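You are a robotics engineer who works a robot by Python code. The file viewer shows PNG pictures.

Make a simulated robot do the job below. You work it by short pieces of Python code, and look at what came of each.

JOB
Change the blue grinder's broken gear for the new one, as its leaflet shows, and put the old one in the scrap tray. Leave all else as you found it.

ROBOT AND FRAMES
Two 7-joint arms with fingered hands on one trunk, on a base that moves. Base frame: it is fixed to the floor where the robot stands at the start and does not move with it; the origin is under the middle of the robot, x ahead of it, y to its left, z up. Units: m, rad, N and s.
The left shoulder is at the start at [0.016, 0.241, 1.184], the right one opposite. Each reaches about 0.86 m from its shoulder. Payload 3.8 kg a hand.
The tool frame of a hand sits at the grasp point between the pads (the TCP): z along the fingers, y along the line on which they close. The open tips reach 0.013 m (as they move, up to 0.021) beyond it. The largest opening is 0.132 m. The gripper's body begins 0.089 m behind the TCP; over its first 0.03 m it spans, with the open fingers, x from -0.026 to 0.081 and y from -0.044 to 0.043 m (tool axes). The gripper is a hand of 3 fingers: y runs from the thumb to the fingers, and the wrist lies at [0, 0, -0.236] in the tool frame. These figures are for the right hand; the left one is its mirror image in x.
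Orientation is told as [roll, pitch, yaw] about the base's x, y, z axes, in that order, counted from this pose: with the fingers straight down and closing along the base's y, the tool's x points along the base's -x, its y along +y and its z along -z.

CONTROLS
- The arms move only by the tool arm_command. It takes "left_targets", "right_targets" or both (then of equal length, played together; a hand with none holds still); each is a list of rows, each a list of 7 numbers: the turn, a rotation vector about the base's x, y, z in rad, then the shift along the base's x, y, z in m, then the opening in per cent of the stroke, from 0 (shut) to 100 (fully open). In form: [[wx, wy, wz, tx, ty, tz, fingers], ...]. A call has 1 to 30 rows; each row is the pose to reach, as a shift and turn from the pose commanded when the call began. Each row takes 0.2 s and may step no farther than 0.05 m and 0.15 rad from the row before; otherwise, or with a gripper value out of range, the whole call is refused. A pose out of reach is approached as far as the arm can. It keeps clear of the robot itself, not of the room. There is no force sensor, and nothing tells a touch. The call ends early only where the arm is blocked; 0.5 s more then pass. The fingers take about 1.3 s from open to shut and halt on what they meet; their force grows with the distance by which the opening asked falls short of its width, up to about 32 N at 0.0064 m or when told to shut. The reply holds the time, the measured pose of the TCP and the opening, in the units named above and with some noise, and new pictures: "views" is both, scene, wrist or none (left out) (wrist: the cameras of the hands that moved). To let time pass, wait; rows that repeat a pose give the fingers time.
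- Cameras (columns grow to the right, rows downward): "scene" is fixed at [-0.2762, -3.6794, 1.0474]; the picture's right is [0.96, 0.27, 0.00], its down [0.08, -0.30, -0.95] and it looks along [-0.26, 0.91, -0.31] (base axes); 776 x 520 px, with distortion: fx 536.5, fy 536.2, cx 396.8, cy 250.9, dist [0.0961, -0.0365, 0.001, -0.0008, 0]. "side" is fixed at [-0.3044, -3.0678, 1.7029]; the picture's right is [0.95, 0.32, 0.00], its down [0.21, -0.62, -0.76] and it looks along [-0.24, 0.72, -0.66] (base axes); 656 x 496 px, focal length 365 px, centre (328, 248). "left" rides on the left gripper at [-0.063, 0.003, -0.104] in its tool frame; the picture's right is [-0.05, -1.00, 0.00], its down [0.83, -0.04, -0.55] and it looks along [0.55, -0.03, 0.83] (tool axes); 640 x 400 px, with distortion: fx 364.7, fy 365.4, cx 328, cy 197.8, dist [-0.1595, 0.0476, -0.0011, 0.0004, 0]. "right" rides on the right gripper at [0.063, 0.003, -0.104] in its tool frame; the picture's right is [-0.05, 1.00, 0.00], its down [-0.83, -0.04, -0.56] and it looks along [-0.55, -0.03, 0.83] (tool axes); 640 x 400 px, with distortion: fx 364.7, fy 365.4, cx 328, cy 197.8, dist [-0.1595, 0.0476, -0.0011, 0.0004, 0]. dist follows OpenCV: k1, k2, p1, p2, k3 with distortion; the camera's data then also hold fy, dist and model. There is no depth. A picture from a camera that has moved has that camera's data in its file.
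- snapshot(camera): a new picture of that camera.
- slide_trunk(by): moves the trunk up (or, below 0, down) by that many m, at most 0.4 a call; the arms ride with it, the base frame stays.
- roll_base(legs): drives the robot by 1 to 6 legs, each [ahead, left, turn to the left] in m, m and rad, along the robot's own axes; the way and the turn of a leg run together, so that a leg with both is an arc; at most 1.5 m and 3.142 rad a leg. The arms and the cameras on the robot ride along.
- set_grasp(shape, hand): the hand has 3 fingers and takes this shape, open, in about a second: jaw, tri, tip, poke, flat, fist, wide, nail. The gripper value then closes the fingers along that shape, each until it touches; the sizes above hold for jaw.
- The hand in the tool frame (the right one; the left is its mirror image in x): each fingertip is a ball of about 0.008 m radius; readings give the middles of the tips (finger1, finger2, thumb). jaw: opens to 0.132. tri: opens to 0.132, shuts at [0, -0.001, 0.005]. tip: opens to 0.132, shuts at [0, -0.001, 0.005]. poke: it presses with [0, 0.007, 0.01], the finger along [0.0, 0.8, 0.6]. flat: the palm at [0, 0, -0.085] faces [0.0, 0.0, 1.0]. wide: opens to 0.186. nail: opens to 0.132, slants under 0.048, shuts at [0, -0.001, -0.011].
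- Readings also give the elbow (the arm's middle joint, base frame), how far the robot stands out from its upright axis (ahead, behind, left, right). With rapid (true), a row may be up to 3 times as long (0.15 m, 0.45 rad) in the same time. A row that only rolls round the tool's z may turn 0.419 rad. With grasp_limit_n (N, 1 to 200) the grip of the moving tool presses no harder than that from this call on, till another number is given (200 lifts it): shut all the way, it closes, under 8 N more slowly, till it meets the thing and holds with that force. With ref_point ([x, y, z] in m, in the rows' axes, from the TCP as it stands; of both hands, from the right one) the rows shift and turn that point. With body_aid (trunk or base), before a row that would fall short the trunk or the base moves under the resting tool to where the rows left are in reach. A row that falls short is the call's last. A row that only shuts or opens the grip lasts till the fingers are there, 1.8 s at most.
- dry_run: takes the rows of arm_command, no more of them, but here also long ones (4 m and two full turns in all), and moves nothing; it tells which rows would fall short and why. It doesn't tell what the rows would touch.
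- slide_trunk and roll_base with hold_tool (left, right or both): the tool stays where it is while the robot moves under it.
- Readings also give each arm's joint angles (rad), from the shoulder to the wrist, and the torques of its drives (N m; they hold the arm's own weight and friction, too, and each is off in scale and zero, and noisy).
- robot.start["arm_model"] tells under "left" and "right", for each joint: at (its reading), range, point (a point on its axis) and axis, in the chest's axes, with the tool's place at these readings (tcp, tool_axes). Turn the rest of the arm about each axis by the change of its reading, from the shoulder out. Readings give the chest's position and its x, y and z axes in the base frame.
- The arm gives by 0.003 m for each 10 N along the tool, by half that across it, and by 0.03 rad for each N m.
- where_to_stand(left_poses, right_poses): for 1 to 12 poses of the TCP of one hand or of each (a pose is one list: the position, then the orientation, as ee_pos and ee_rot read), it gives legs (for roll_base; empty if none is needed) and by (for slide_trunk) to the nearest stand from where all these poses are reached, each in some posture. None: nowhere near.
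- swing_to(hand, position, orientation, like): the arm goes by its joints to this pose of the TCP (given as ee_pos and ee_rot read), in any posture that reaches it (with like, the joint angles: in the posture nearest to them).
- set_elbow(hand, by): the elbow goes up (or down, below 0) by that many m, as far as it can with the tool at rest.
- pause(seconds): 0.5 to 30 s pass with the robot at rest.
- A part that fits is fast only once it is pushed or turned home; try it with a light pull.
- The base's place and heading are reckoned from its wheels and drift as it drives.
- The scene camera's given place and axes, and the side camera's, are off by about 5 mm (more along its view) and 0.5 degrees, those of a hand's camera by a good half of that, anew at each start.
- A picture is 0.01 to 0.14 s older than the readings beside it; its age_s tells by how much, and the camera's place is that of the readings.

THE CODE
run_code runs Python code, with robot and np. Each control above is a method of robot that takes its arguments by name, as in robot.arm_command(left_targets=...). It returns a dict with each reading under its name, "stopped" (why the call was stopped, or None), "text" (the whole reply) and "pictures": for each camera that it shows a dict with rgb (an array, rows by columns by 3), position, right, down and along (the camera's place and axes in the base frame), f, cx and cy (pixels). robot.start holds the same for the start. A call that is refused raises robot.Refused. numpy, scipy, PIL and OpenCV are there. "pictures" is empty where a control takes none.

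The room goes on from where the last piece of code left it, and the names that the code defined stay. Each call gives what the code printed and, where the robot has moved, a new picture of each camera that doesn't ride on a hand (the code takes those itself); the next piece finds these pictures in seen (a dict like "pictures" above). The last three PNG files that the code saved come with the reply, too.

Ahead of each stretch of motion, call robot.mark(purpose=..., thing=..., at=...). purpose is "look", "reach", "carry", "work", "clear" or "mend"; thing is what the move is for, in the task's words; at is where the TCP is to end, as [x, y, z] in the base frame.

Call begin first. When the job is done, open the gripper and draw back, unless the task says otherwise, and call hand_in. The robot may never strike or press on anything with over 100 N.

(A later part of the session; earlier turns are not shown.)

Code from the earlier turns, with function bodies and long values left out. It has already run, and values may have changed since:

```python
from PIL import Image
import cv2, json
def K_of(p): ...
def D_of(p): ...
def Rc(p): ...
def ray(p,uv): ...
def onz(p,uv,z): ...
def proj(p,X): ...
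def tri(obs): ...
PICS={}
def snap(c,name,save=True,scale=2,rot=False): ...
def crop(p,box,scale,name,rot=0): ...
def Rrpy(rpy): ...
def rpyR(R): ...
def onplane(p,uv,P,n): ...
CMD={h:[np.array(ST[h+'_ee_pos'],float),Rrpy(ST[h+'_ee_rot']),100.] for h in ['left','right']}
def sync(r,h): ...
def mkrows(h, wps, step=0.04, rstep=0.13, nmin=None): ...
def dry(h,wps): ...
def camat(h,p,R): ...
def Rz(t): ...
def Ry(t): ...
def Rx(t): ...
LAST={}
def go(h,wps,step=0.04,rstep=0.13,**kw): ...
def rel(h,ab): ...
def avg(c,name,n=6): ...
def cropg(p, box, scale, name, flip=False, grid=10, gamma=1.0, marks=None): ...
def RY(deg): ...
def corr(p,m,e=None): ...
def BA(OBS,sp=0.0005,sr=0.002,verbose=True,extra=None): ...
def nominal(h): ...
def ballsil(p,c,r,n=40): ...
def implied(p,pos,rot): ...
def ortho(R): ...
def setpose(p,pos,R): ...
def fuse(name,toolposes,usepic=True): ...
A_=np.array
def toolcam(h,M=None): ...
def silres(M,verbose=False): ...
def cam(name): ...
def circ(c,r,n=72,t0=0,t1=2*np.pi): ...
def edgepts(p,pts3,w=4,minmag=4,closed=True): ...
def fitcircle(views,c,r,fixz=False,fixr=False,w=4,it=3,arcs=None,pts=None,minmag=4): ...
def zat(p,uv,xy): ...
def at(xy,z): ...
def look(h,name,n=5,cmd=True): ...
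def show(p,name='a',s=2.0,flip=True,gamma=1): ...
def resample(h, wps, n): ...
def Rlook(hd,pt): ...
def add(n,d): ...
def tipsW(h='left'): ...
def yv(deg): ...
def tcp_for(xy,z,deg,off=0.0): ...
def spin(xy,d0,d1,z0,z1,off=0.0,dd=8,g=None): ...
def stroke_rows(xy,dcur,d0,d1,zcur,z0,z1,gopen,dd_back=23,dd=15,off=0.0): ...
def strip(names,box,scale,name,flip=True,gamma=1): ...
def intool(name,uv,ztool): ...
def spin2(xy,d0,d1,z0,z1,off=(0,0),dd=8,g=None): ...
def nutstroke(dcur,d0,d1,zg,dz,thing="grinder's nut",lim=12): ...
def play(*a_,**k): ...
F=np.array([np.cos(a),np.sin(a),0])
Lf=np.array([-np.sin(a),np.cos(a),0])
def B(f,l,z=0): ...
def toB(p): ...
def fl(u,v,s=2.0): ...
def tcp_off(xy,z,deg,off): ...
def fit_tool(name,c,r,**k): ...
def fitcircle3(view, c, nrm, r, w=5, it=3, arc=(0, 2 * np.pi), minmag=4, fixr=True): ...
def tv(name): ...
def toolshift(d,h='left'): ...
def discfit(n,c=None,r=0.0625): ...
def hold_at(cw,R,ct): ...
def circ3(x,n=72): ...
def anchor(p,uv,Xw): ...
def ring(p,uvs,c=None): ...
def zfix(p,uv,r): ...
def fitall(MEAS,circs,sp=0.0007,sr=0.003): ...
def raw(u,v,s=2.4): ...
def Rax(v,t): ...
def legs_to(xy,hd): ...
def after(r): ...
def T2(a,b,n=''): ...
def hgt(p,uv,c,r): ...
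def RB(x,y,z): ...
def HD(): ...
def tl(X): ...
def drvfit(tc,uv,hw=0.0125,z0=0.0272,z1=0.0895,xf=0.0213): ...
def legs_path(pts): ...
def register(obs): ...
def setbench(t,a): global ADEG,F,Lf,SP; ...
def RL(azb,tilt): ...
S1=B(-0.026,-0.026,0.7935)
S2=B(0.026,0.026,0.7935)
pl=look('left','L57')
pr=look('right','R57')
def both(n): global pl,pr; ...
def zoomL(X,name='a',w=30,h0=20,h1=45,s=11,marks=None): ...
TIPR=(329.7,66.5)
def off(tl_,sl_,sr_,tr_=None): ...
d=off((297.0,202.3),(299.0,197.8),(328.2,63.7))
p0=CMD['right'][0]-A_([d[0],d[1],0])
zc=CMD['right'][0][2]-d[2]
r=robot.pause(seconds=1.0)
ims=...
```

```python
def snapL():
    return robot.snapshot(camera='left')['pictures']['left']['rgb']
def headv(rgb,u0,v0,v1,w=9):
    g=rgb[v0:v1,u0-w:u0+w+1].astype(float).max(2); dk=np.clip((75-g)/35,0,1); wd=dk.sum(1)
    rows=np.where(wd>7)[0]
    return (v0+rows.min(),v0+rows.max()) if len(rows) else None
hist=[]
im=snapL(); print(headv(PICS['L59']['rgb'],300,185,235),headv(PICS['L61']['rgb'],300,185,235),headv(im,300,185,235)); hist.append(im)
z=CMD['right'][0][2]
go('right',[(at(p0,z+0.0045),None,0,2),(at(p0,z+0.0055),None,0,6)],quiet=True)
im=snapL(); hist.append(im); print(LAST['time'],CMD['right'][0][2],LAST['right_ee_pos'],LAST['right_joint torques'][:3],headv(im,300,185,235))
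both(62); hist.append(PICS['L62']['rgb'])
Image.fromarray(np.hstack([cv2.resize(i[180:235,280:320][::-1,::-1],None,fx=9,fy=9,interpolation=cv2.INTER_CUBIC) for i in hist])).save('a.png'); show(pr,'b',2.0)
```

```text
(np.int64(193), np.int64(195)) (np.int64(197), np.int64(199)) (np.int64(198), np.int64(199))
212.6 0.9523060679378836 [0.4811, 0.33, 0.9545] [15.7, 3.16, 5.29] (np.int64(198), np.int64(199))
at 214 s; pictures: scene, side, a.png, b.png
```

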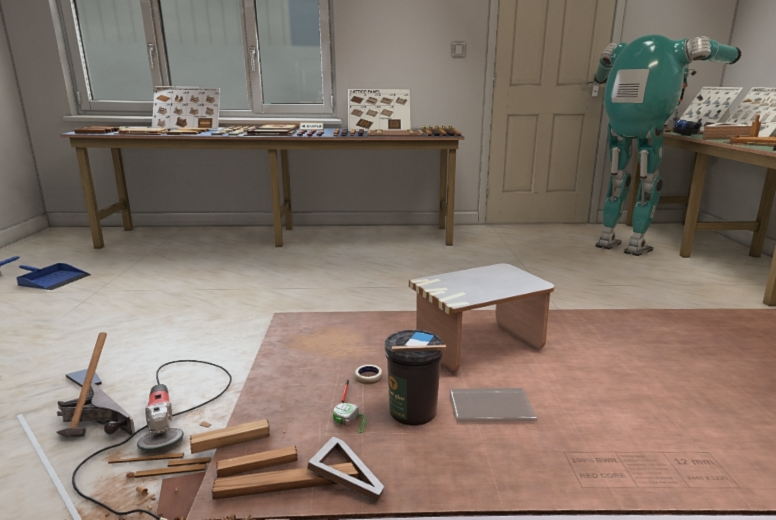

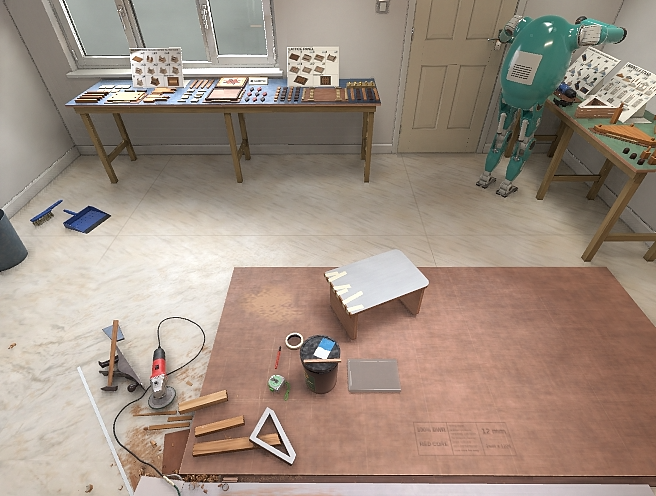

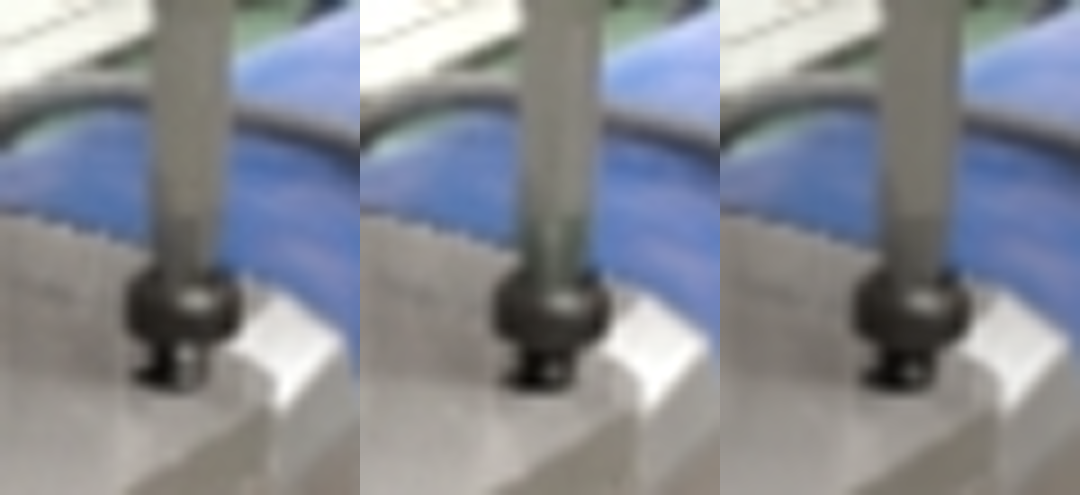

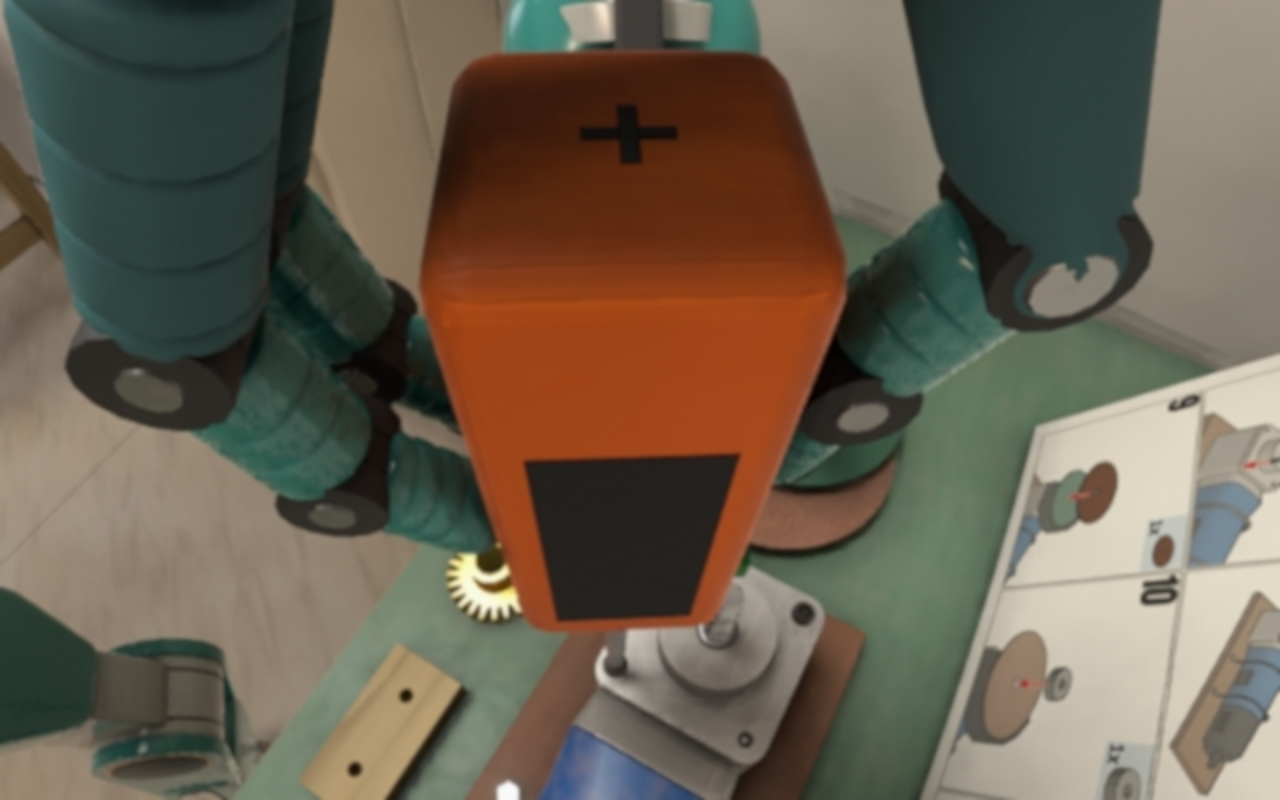

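```python
robot.mark(purpose='carry',thing='near cover screw',at=list(map(float,B(-0.1042,-0.0724,0.905))))
go('right',[(at(p0,0.958),None,0,1),(at(p0,0.964),None,0,1),(at(p0,0.972),None,0,1),(at(p0,0.985),None,0,1)])
both(63); zoomL(S1,h1=65,s=10); cropg(pr,(305,40,355,90),16,'b',flip=True,grid=10)
```

```text
right t 215.2 pos [0.482  0.3273 0.9842] rot [ 0.003 -0.002  2.405] err mm [ 0.2 -2.4 -0.8] rerr [-0.001  0.003  0.003] w 0.038 
  q [1.536, 0.606, -1.101, 1.642, 1.522, -1.709, -1.653] 
  tau [17.79, 5.21, 7.49, 0.55, -0.07, -0.02, 0.06]
at 215 s; pictures: scene, side, a.png, b.png
```

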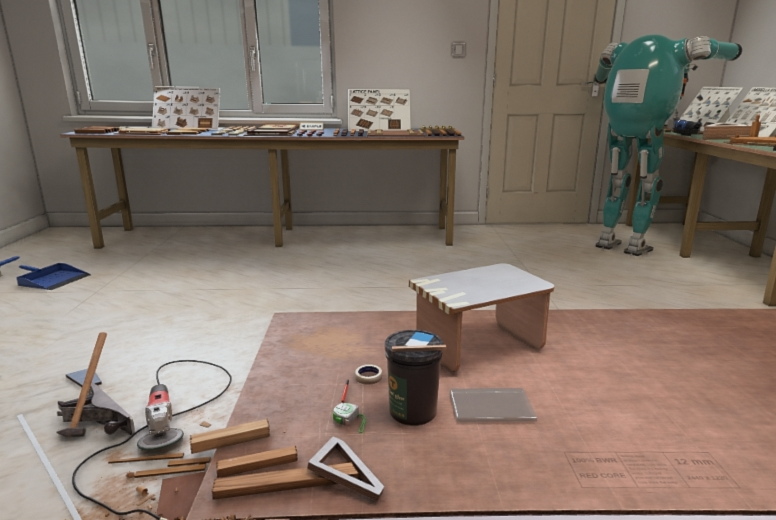

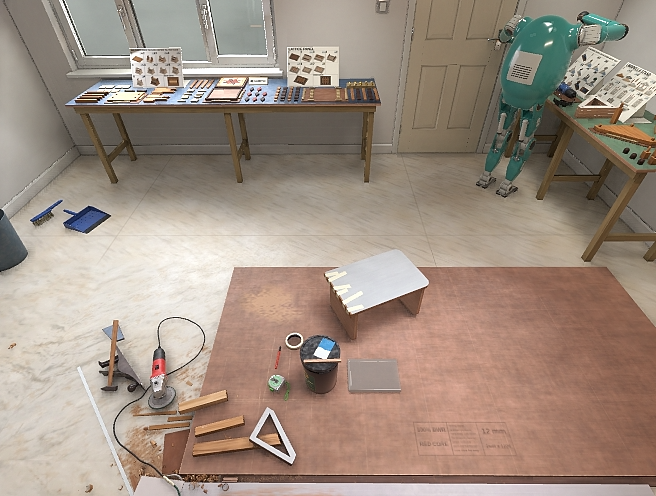

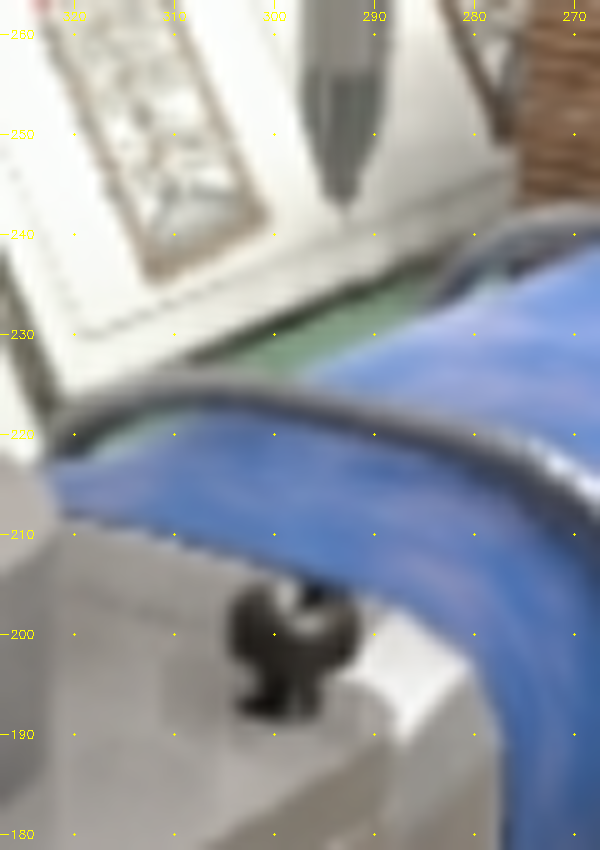

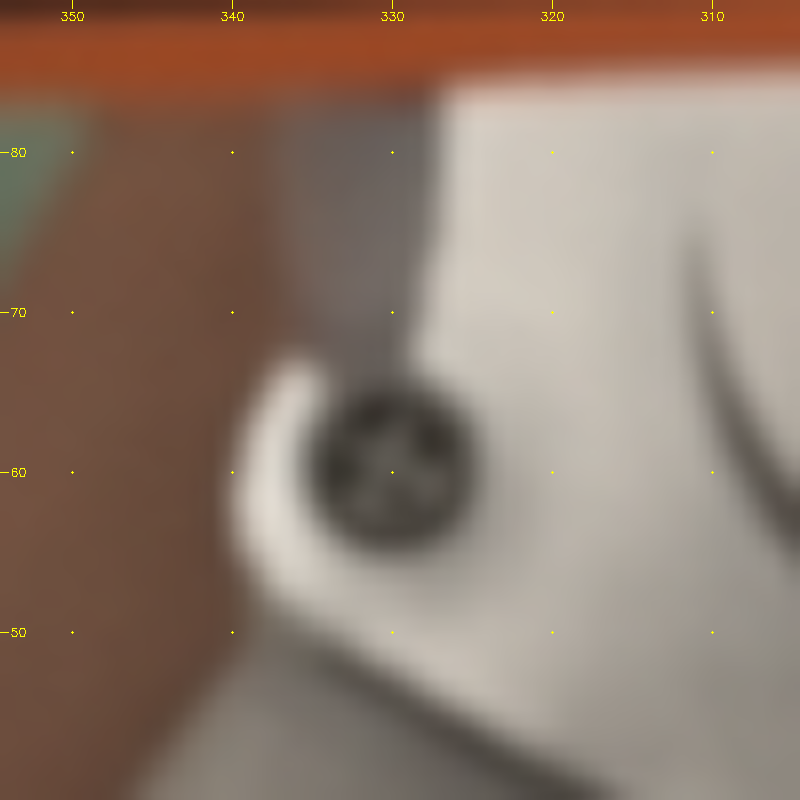

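```python
PNEAR=p0.copy(); ZC=zc
pf=p0+0.0527*F+0.0515*Lf
robot.mark(purpose='reach',thing='far cover screw',at=list(map(float,at(pf,0.950))))
mid=(p0+pf)/2+0.017*F-0.017*Lf
go('right',[(at(mid,0.987),None,0,2),(at(pf,0.975),None,0,2),(at(pf,0.9585),None,0,2)])
both(64); zoomL(S2); cropg(pr,(305,45,355,90),16,'b',flip=True,grid=10)
```

```text
right t 216.8 pos [0.5183 0.3938 0.9598] rot [ 0.003 -0.004  2.405] err mm [-0.5  0.4  1.3] rerr [0.    0.005 0.003] w 0.038 
  q [1.553, 0.483, -1.131, 1.26, 1.459, -1.656, -1.916] 
  tau [19.35, 5.48, 6.72, 0.88, -0.1, 0.02, 0.07]
at 217 s; pictures: scene, side, a.png, b.png
```

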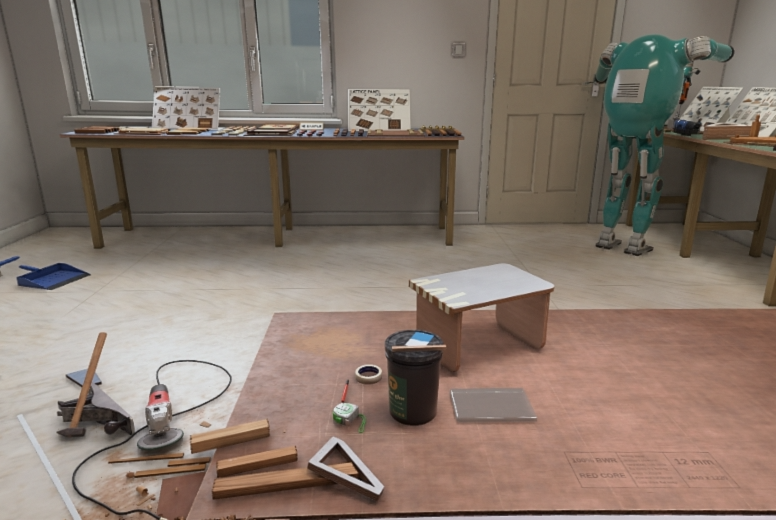

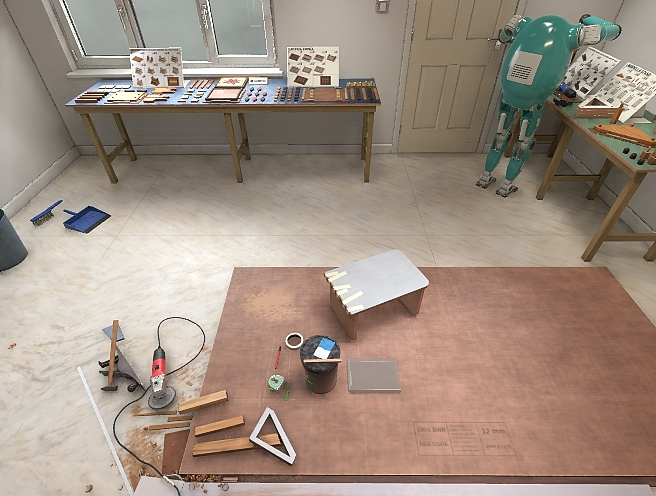

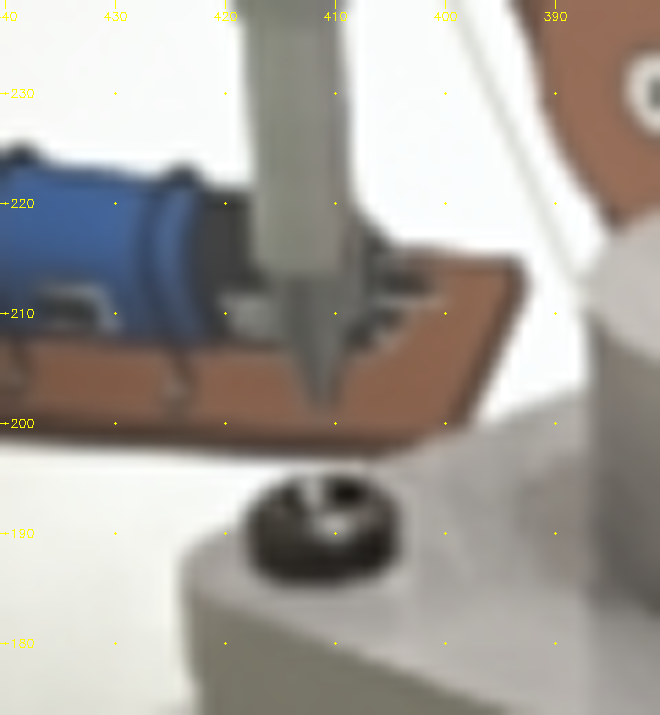

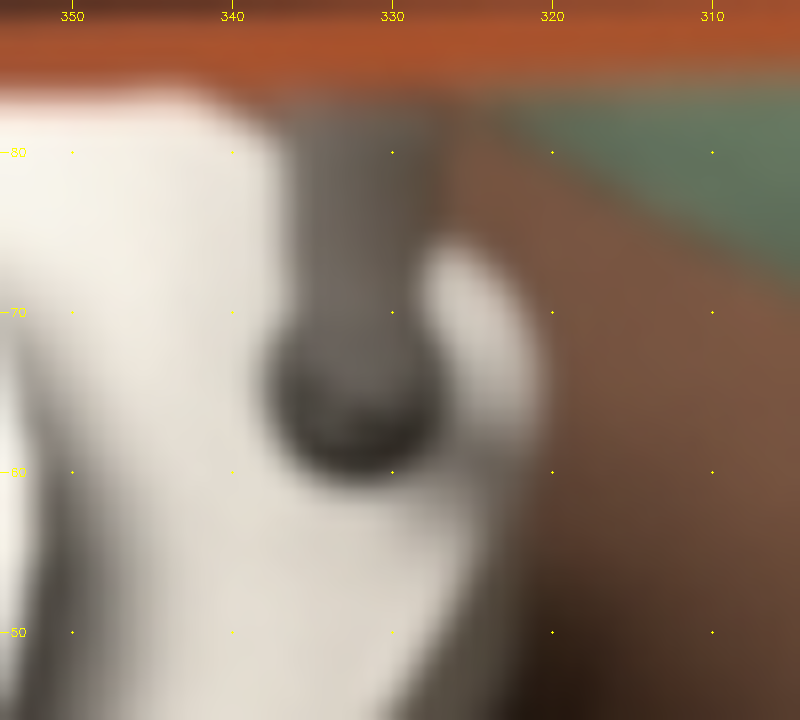

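```python
TIPR=(331.8,66.2)
d=off((411.3,201),(411.1,192.6),(332.0,65.7))
p0=CMD['right'][0]-A_([d[0],d[1],0])*0.8; zc=CMD['right'][0][2]-d[2]; print(zc)
robot.mark(purpose='work',thing='far cover screw',at=list(map(float,at(p0,zc-0.004))))
go('right',[(at(p0,zc+0.001),None,0,1),(at(p0,zc-0.002),None,0,1),(at(p0,zc-0.005),None,0,1),(at(p0,zc-0.007),None,0,1),(at(p0,zc-0.0045),None,0,18)])
hist=[PICS['L64']['rgb'],snapL()]
go('right',[(at(p0,zc-0.0035),None,0,8)]); hist.append(snapL())
both(65); hist.append(PICS['L65']['rgb'])
Image.fromarray(np.hstack([cv2.resize(i[175:225,393:430][::-1,::-1],None,fx=9,fy=9,interpolation=cv2.INTER_CUBIC) for i in hist])).save('a.png'); show(pr,'b',2.0)
```

```text
tip-screw mm [ 0.8 -0.5  5.4] screw [0.0279 0.0246 0.7913] [array([ 0.4, -0. ]), array([ 0.4, -0.1])] [array([0.5, 0. ]), array([ 0.4, -0.1])]
0.9531463416624282
right t 221.2 pos [0.5174 0.3936 0.9558] rot [-0.002 -0.004  2.402] err mm [-0.7 -0.3  7.2] rerr [0.004 0.002 0.   ] w 0.0378 
  q [1.545, 0.48, -1.133, 1.265, 1.447, -1.648, -1.913] 
  tau [12.59, 3.66, 2.24, 0.31, -0.01, 0.0, 0.07]
right t 223.0 pos [0.5172 0.3939 0.9559] rot [-0.002 -0.004  2.402] err mm [-0.9  0.   6.3] rerr [0.004 0.002 0.   ] w 0.0379 
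  q [1.545, 0.478, -1.133, 1.262, 1.447, -1.648, -1.915] 
  tau [12.66, 3.77, 2.72, 0.54, -0.09, 0.0, 0.09]
at 224 s; pictures: scene, side, a.png, b.png
```

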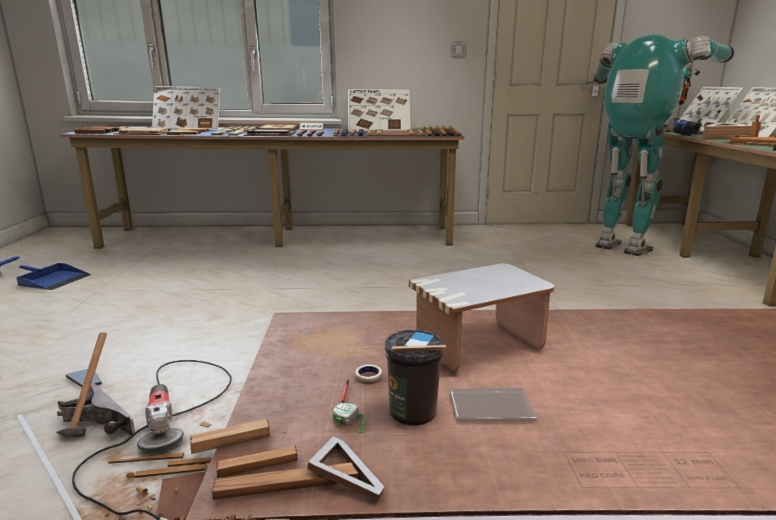

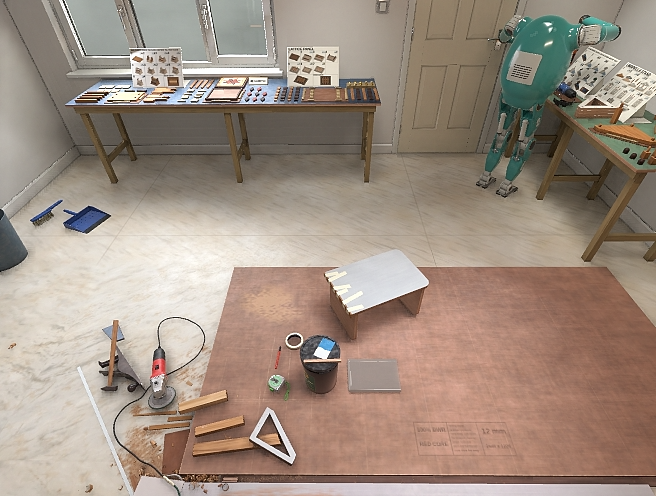

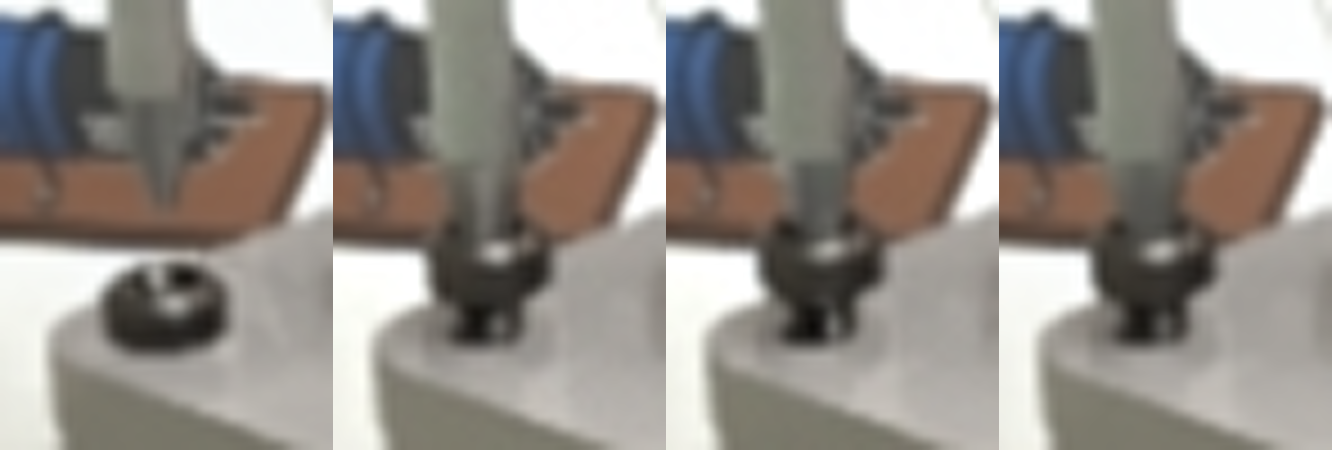

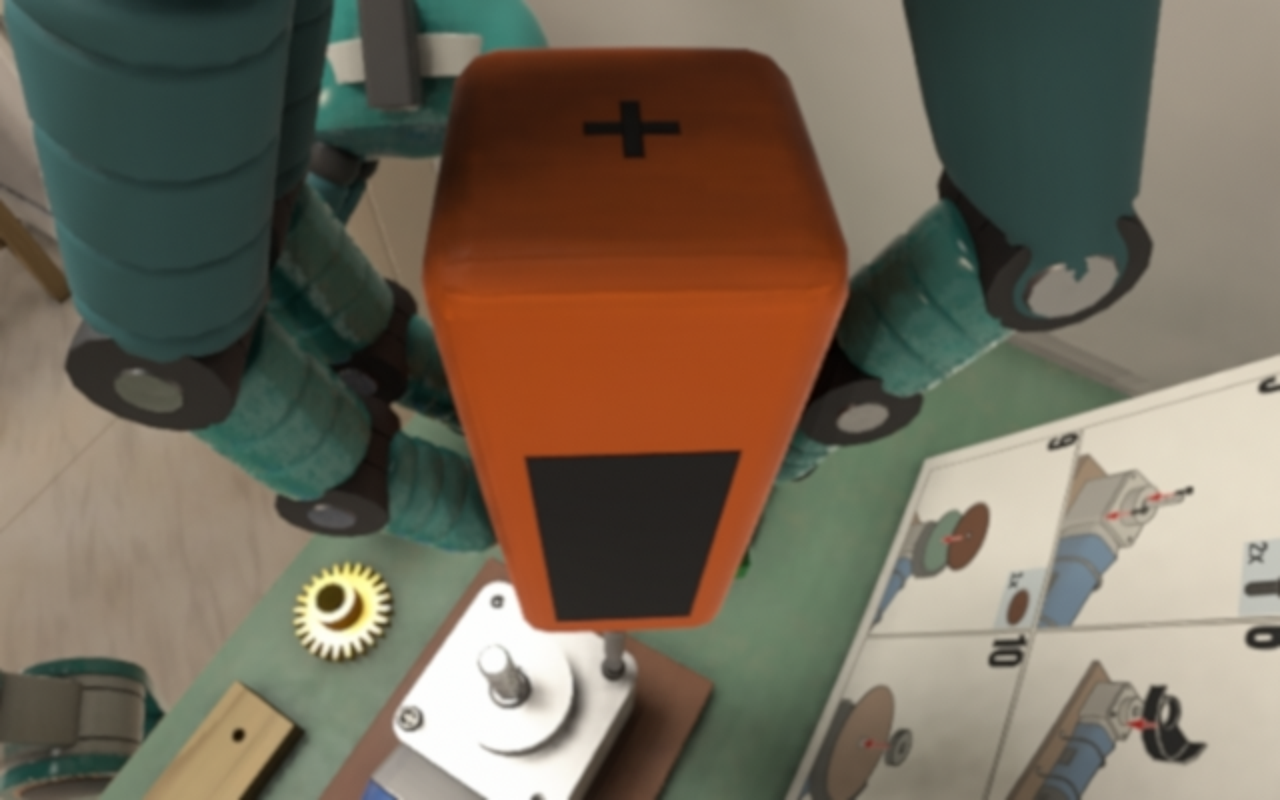

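```python
PFAR=p0.copy()
robot.mark(purpose='clear',thing='far cover screw',at=list(map(float,B(0.05,-0.27,1.01))))
go('right',[(at(p0,0.957),None,0,1),(at(p0,0.966),None,0,1),(at(p0,0.995),None,0,1)],quiet=True)
SPN=B(0.0015,-0.001); THC=80
robot.mark(purpose='reach',thing="grinder's cover",at=list(map(float,at(SPN,0.805))))
abr=mkrows('right',[(B(0.045,-0.02,1.015),None,0,1),(B(0.05,-0.27,1.015),None,0,6)])
abl=mkrows('left',[(B(-0.068,0.074,0.84),RL(-72,28),90,3),(B(-0.03,0.035,0.868),RL(-100,10),70,5),(at(SPN,0.862),RY(THC),56,3)])
play(left=abl,right=abr)
both(66); show(pl,'a',2.0); show(pr,'b',2.0); print(toB(A_(LAST['left_elbow'])))
```

```text
left t 228.0 pos [0.4983 0.3612 0.8652] rot [-0.001  0.004  1.395] err mm [ 1.1 -0.3  3.2] rerr [-0.004 -0.    -0.001] w 0.0756 
  q [1.477, 0.398, -1.297, 1.316, -1.738, 1.475, 0.042] 
  tau [15.53, 4.36, 8.59, 0.58, 0.1, -0.09, -0.21]
right t 228.0 pos [0.6174 0.1156 1.0132] rot [0.004 0.    2.404] err mm [ 1.1  0.2 -1.8] rerr [-0.003  0.003  0.002] w 0.0375 
  q [1.239, 1.401, -0.855, 2.26, 1.738, -1.66, -1.827] 
  tau [11.87, 5.92, 6.26, -0.92, -0.05, -0.05, 0.03]
[-0.2741  0.1127  1.1351]
at 228 s; pictures: scene, side, a.png, b.png
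```

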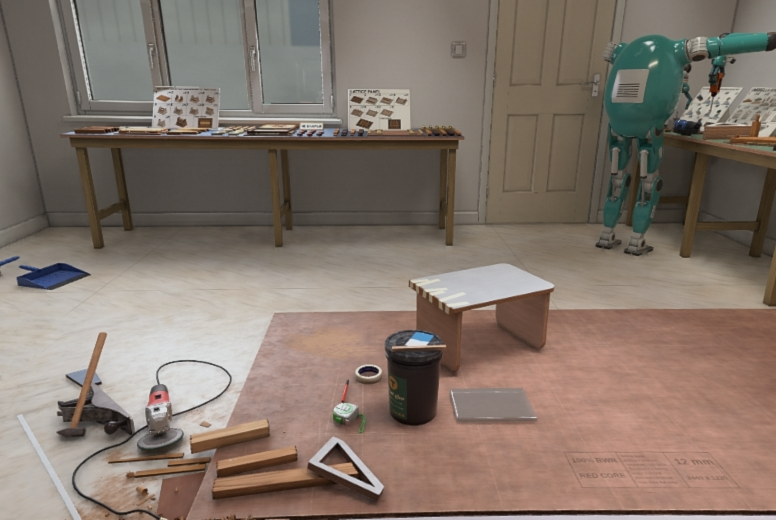

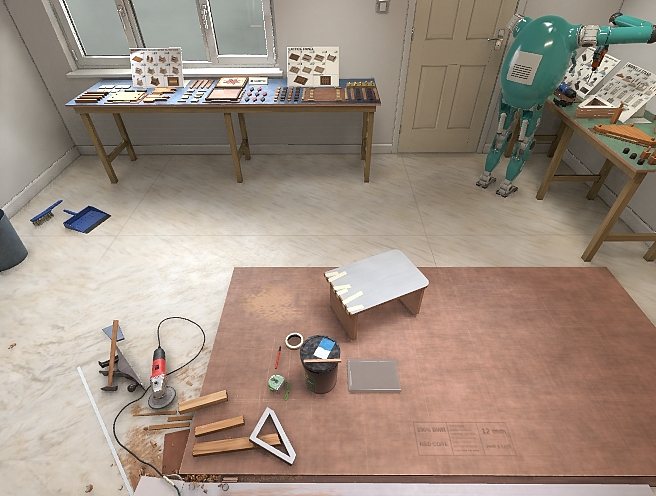

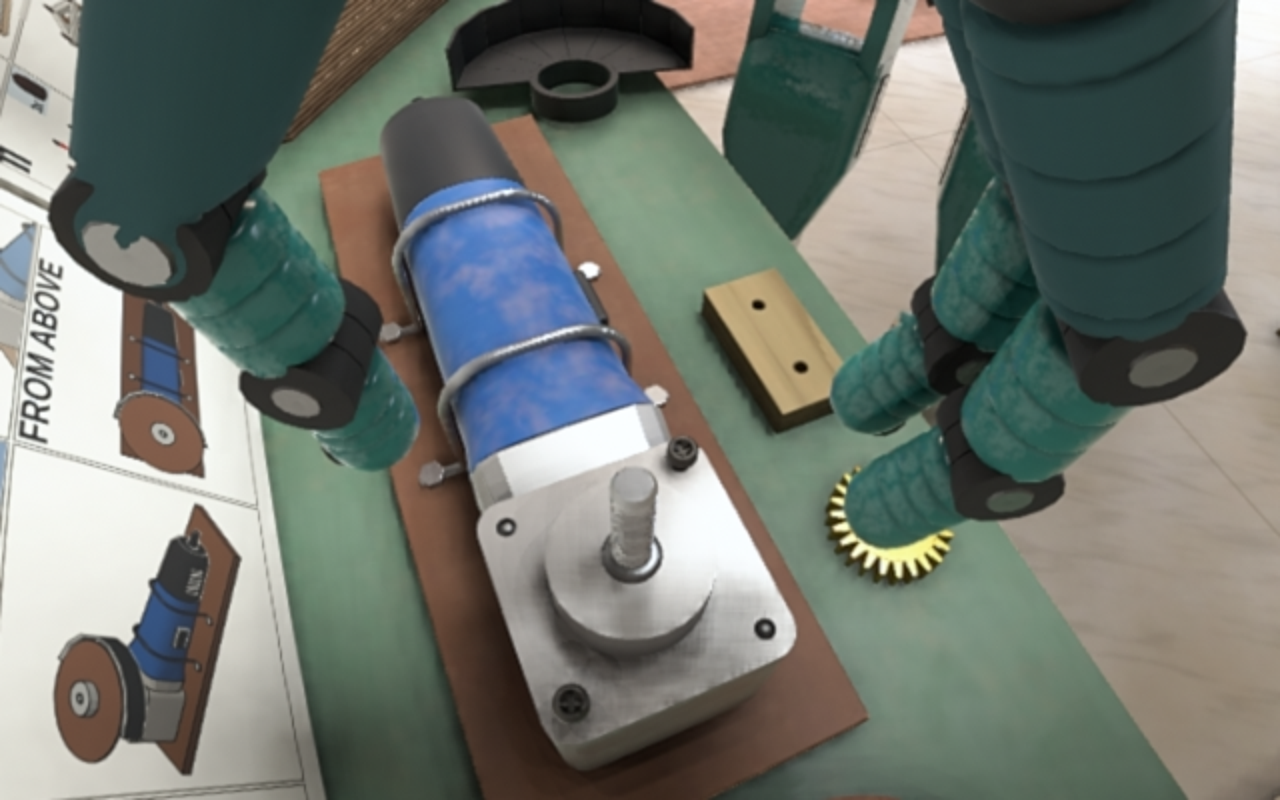

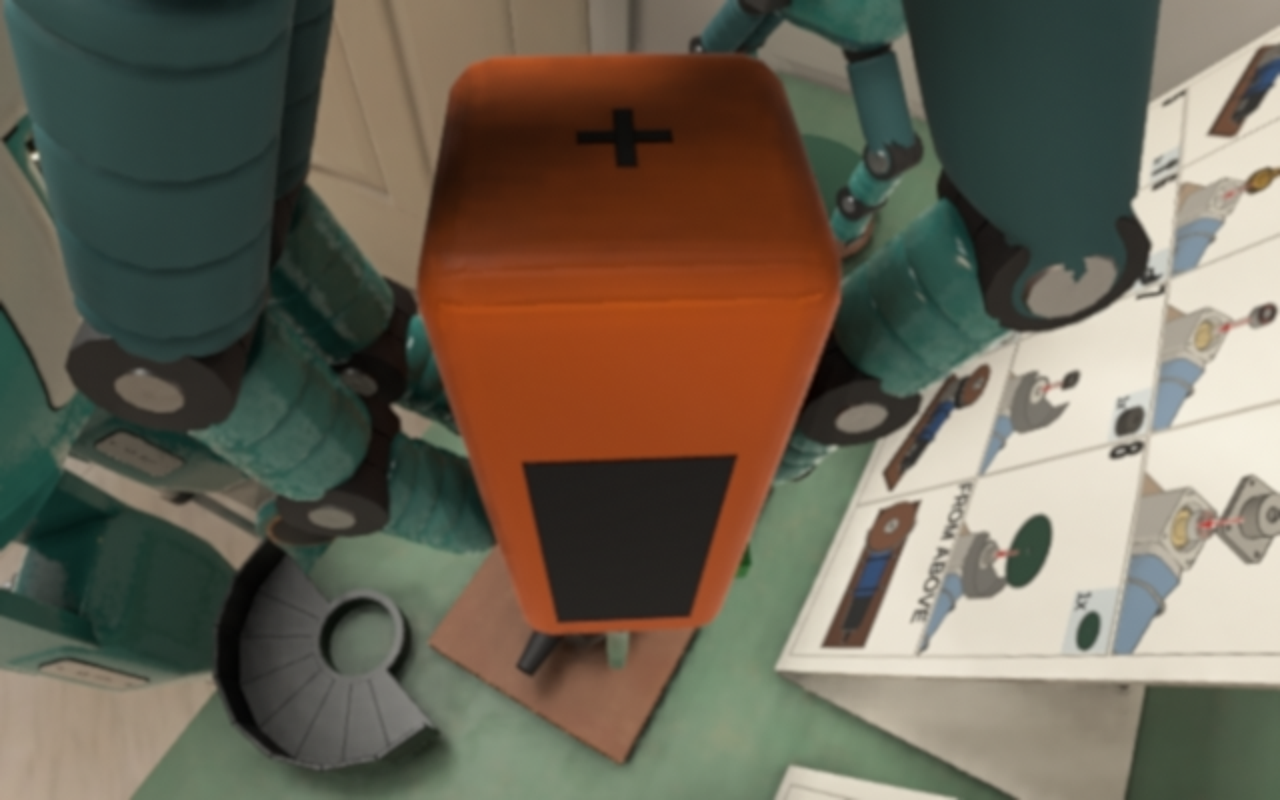

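```python
pA=cam('L66'); pB=cam('L57')
cropg(pA,(235,5,405,190),5.5,'a',flip=True,grid=20)
c,r,m,E=fitcircle([pA,pB],at(SPN,0.803),0.021,w=3); print('boss',toB(c),r,m)
X,e=tri([(pA,fl(766,629)),(pB,fl(585,468))]); print('pin hole',toB(X),e)
X,e=tri([(pA,fl(633.5,485)),(pB,fl(571,259))]); print('spindle',toB(X),e)
c1_,r1_,m,E=fitcircle([pA],at(SPN,c[2]),0.021,fixz=True,w=3); print('boss A',toB(c1_),r1_,m)
c2_,r2_,m,E=fitcircle([pA],at(c1_,c[2]),0.0075,fixz=True,w=3); print('hole A',toB(c2_),r2_,m)
print([np.round(toB(onz(pA,fl(*u),0.789)),4) for u in[(766,629),(505.5,526.5)]])
```

```text
boss [ 0.0012 -0.0006  0.8041] 0.02098706710576424 0.17314732328281568
pin hole [-0.0249  0.0257  0.7881] [array([-0.1,  0.4]), array([ 0.4, -0.1])]
spindle [ 0.001  -0.0008  0.8397] [array([-0.2,  0.5]), array([ 0.3, -0.2])]
boss A [ 0.0014 -0.0005  0.8041] 0.02089103272212919 0.08719215758597881
hole A [ 0.0013 -0.0006  0.8041] 0.007582221942685414 0.04922390214209815
[array([-0.0244,  0.026 ,  0.789 ]), array([ 0.0271, -0.0264,  0.789 ])]
at 228 s; pictures: a.png
```

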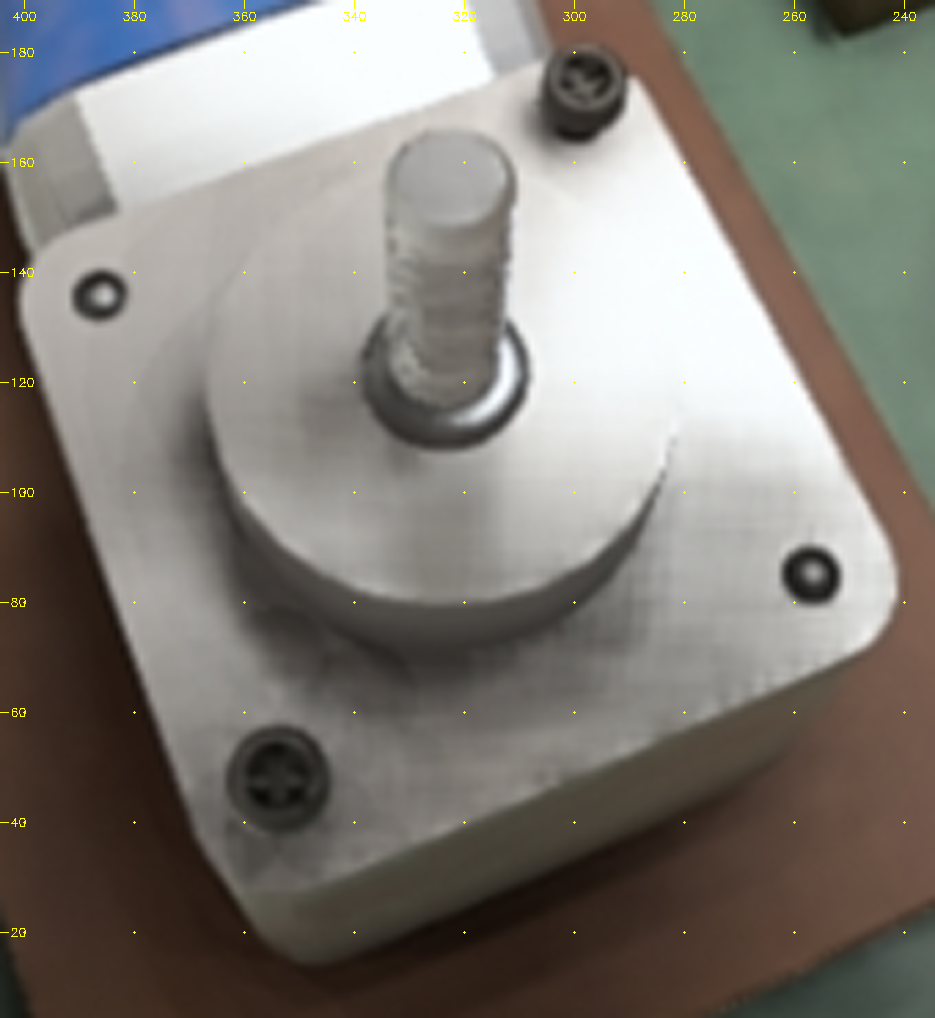

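```python
SPN=B(0.0013,-0.0006)
tp=tcp_off(SPN,0.8035,THC,(0,0.0008))
go('left',[(at(tp,0.82),None,48,1),(tp,None,42,2)])
go('left',[(None,None,0,1),(None,None,0,2)],grasp_limit_n=12)
print(LAST['left_fingertips'])
COVERGRIP=[CMD['left'][0].copy(),CMD['left'][1].copy()]
pl=look('left','L67'); show(pl,'a',2.0)
```

```text
left t 229.1 pos [0.4992 0.3607 0.8033] rot [-0.003  0.005  1.397] err mm [ 1.5 -1.  -0.2] rerr [-0.005 -0.002  0.001] w 0.0551 
  q [1.4, 0.337, -1.351, 1.222, -1.798, 1.381, 0.003] 
  tau [15.75, 4.94, 7.04, 1.39, -0.01, -0.01, -0.19]
left t 230.7 pos [0.4987 0.361  0.8033] rot [-0.001  0.003  1.399] err mm [ 1.  -0.7 -0.2] rerr [-0.003 -0.     0.003] w 0.0342 
  q [1.4, 0.339, -1.351, 1.222, -1.798, 1.382, 0.005] 
  tau [16.0, 3.95, 8.09, 1.49, -0.05, -0.08, -0.2]
[[-0.0124, 0.0249, 0.0043], [0.012, 0.0264, 0.0047], [0.0002, -0.0252, 0.004]]
at 231 s; pictures: scene, side, a.png
```

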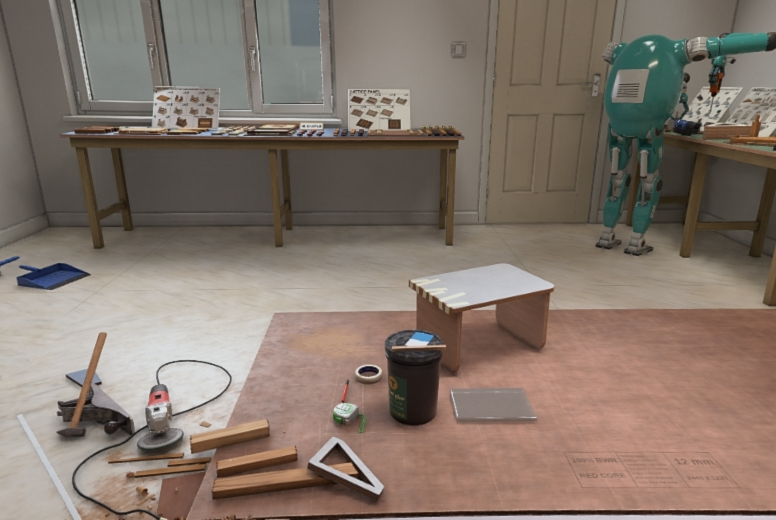

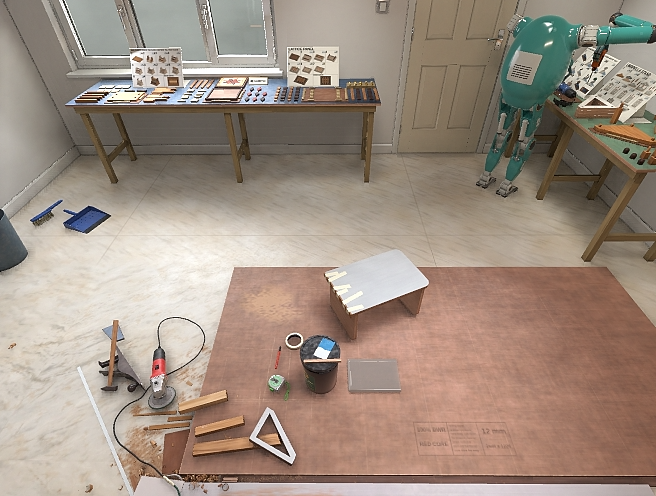

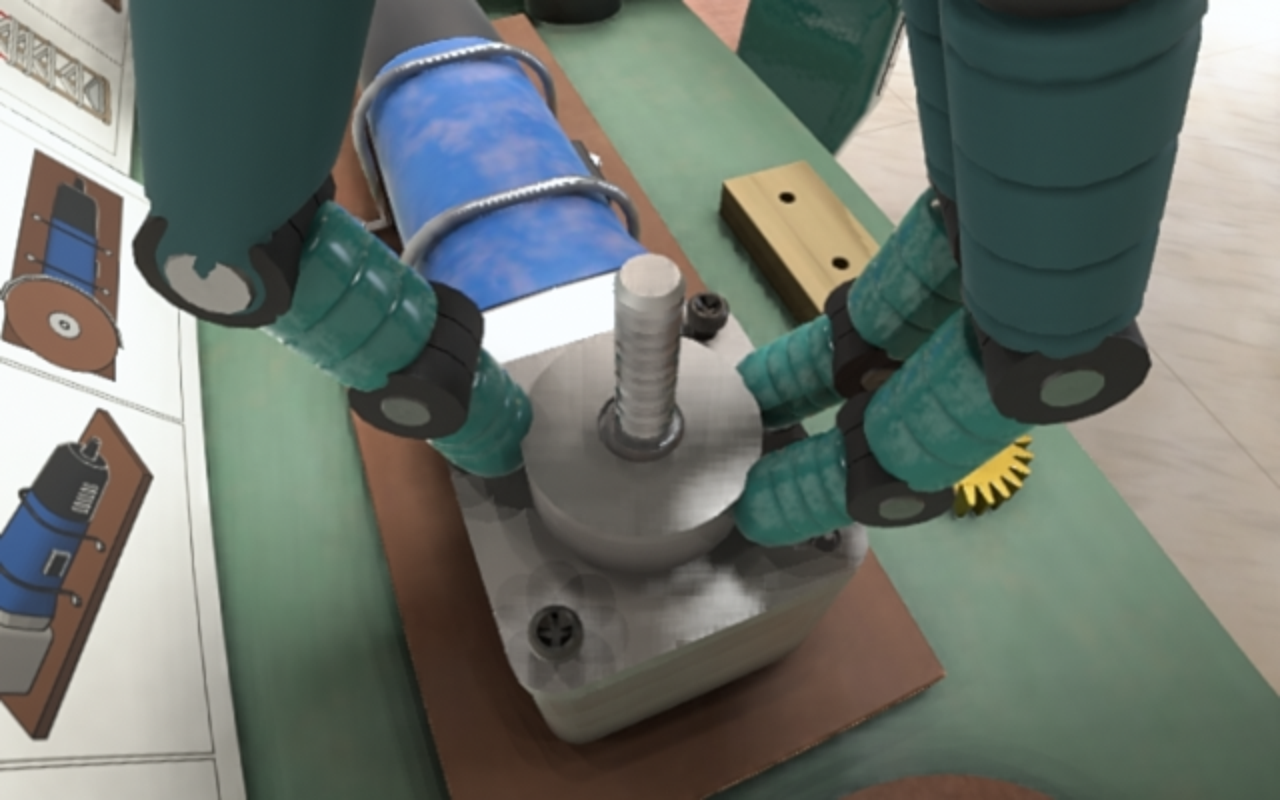

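```python
CVP=B(-0.1044,-0.0905)
robot.mark(purpose='carry',thing="grinder's cover",at=list(map(float,at(CVP,0.757))))
go('left',[(at(tp,0.8065),None,0,1),(at(tp,0.8135),None,0,2)])
print(LAST['left_fingertips'])
pl=look('left','L68'); show(pl,'a',2.0)
```

```text
left t 231.7 pos [0.4981 0.3609 0.8146] rot [-0.001  0.001  1.397] err mm [ 0.4 -0.8  1.1] rerr [-0.001 -0.001  0.001] w 0.0342 
  q [1.412, 0.353, -1.344, 1.25, -1.789, 1.396, 0.017] 
  tau [16.33, 5.14, 7.94, 1.41, 0.12, 0.04, -0.18]
[[-0.0124, 0.0249, 0.0043], [0.012, 0.0264, 0.0047], [-0.0002, -0.0259, 0.0042]]
at 232 s; pictures: scene, side, a.png
```

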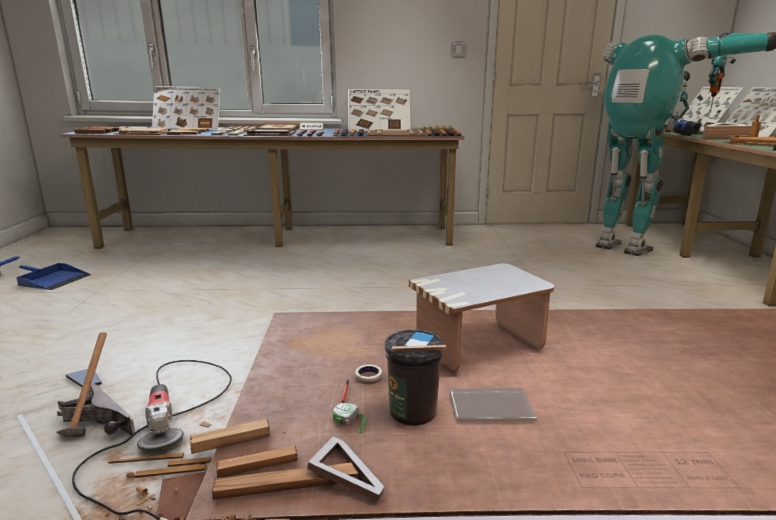

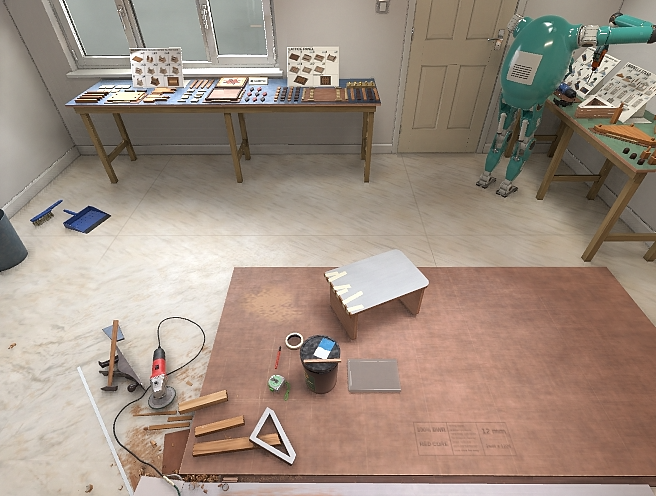

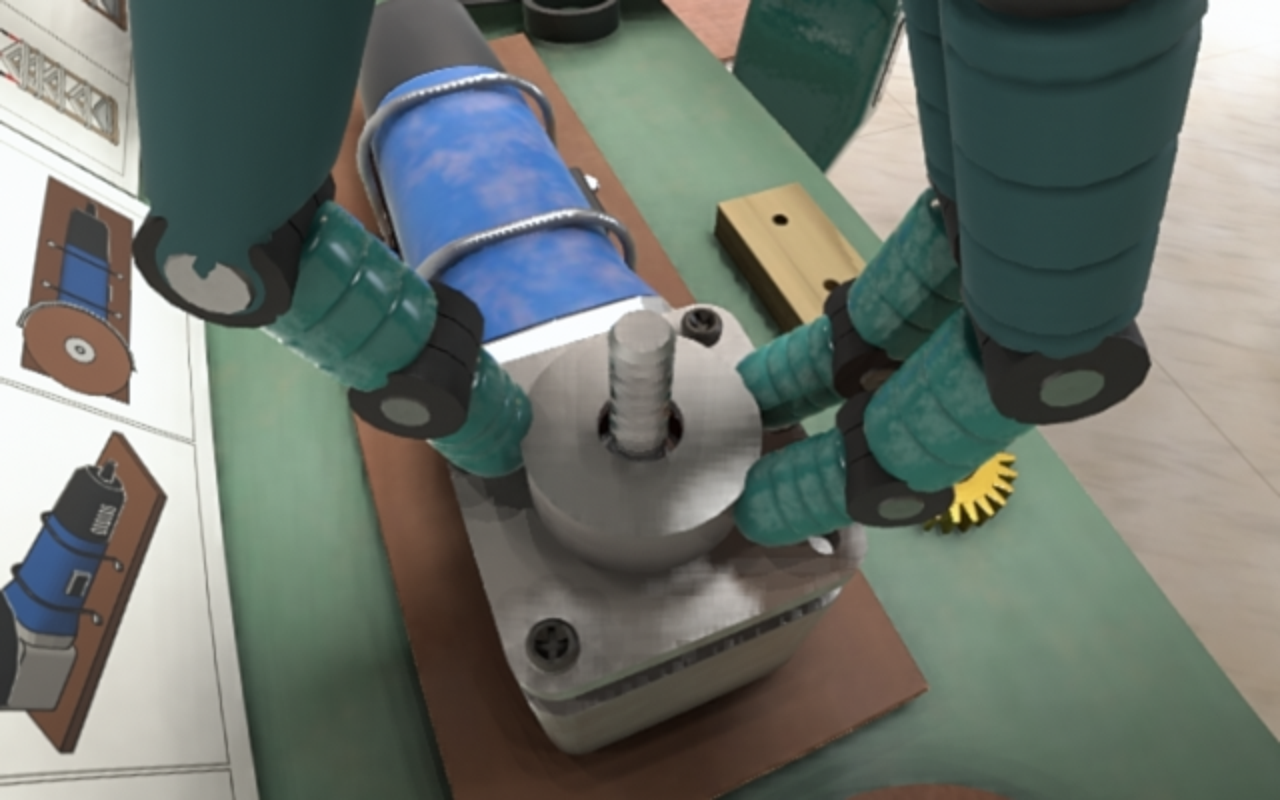

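```python
tb=tcp_off(CVP,0.756,THC,(0,0.0008))
go('left',[(at(tp,0.835),None,0,2),(at(tp,0.872),None,0,2),(at(tp*0.75+tb*0.25,0.878),None,0,1),(at(tp*0.15+tb*0.85,0.85),None,0,2),(at(tb,0.80),None,0,2),(at(tb,0.775),None,0,1)])
both(69); show(pl,'a',2.0); show(pr,'b',2.0)
```

```text
left t 234.2 pos [0.4191 0.2453 0.776 ] rot [-0.001  0.001  1.397] err mm [-1.  -1.3  1. ] rerr [-0.001 -0.001  0.001] w 0.0341 
  q [1.293, 0.429, -1.461, 1.758, -1.963, 1.393, 0.457] 
  tau [13.06, 3.79, 7.9, 2.81, -0.01, -0.07, -0.27]
at 234 s; pictures: scene, side, a.png, b.png
```

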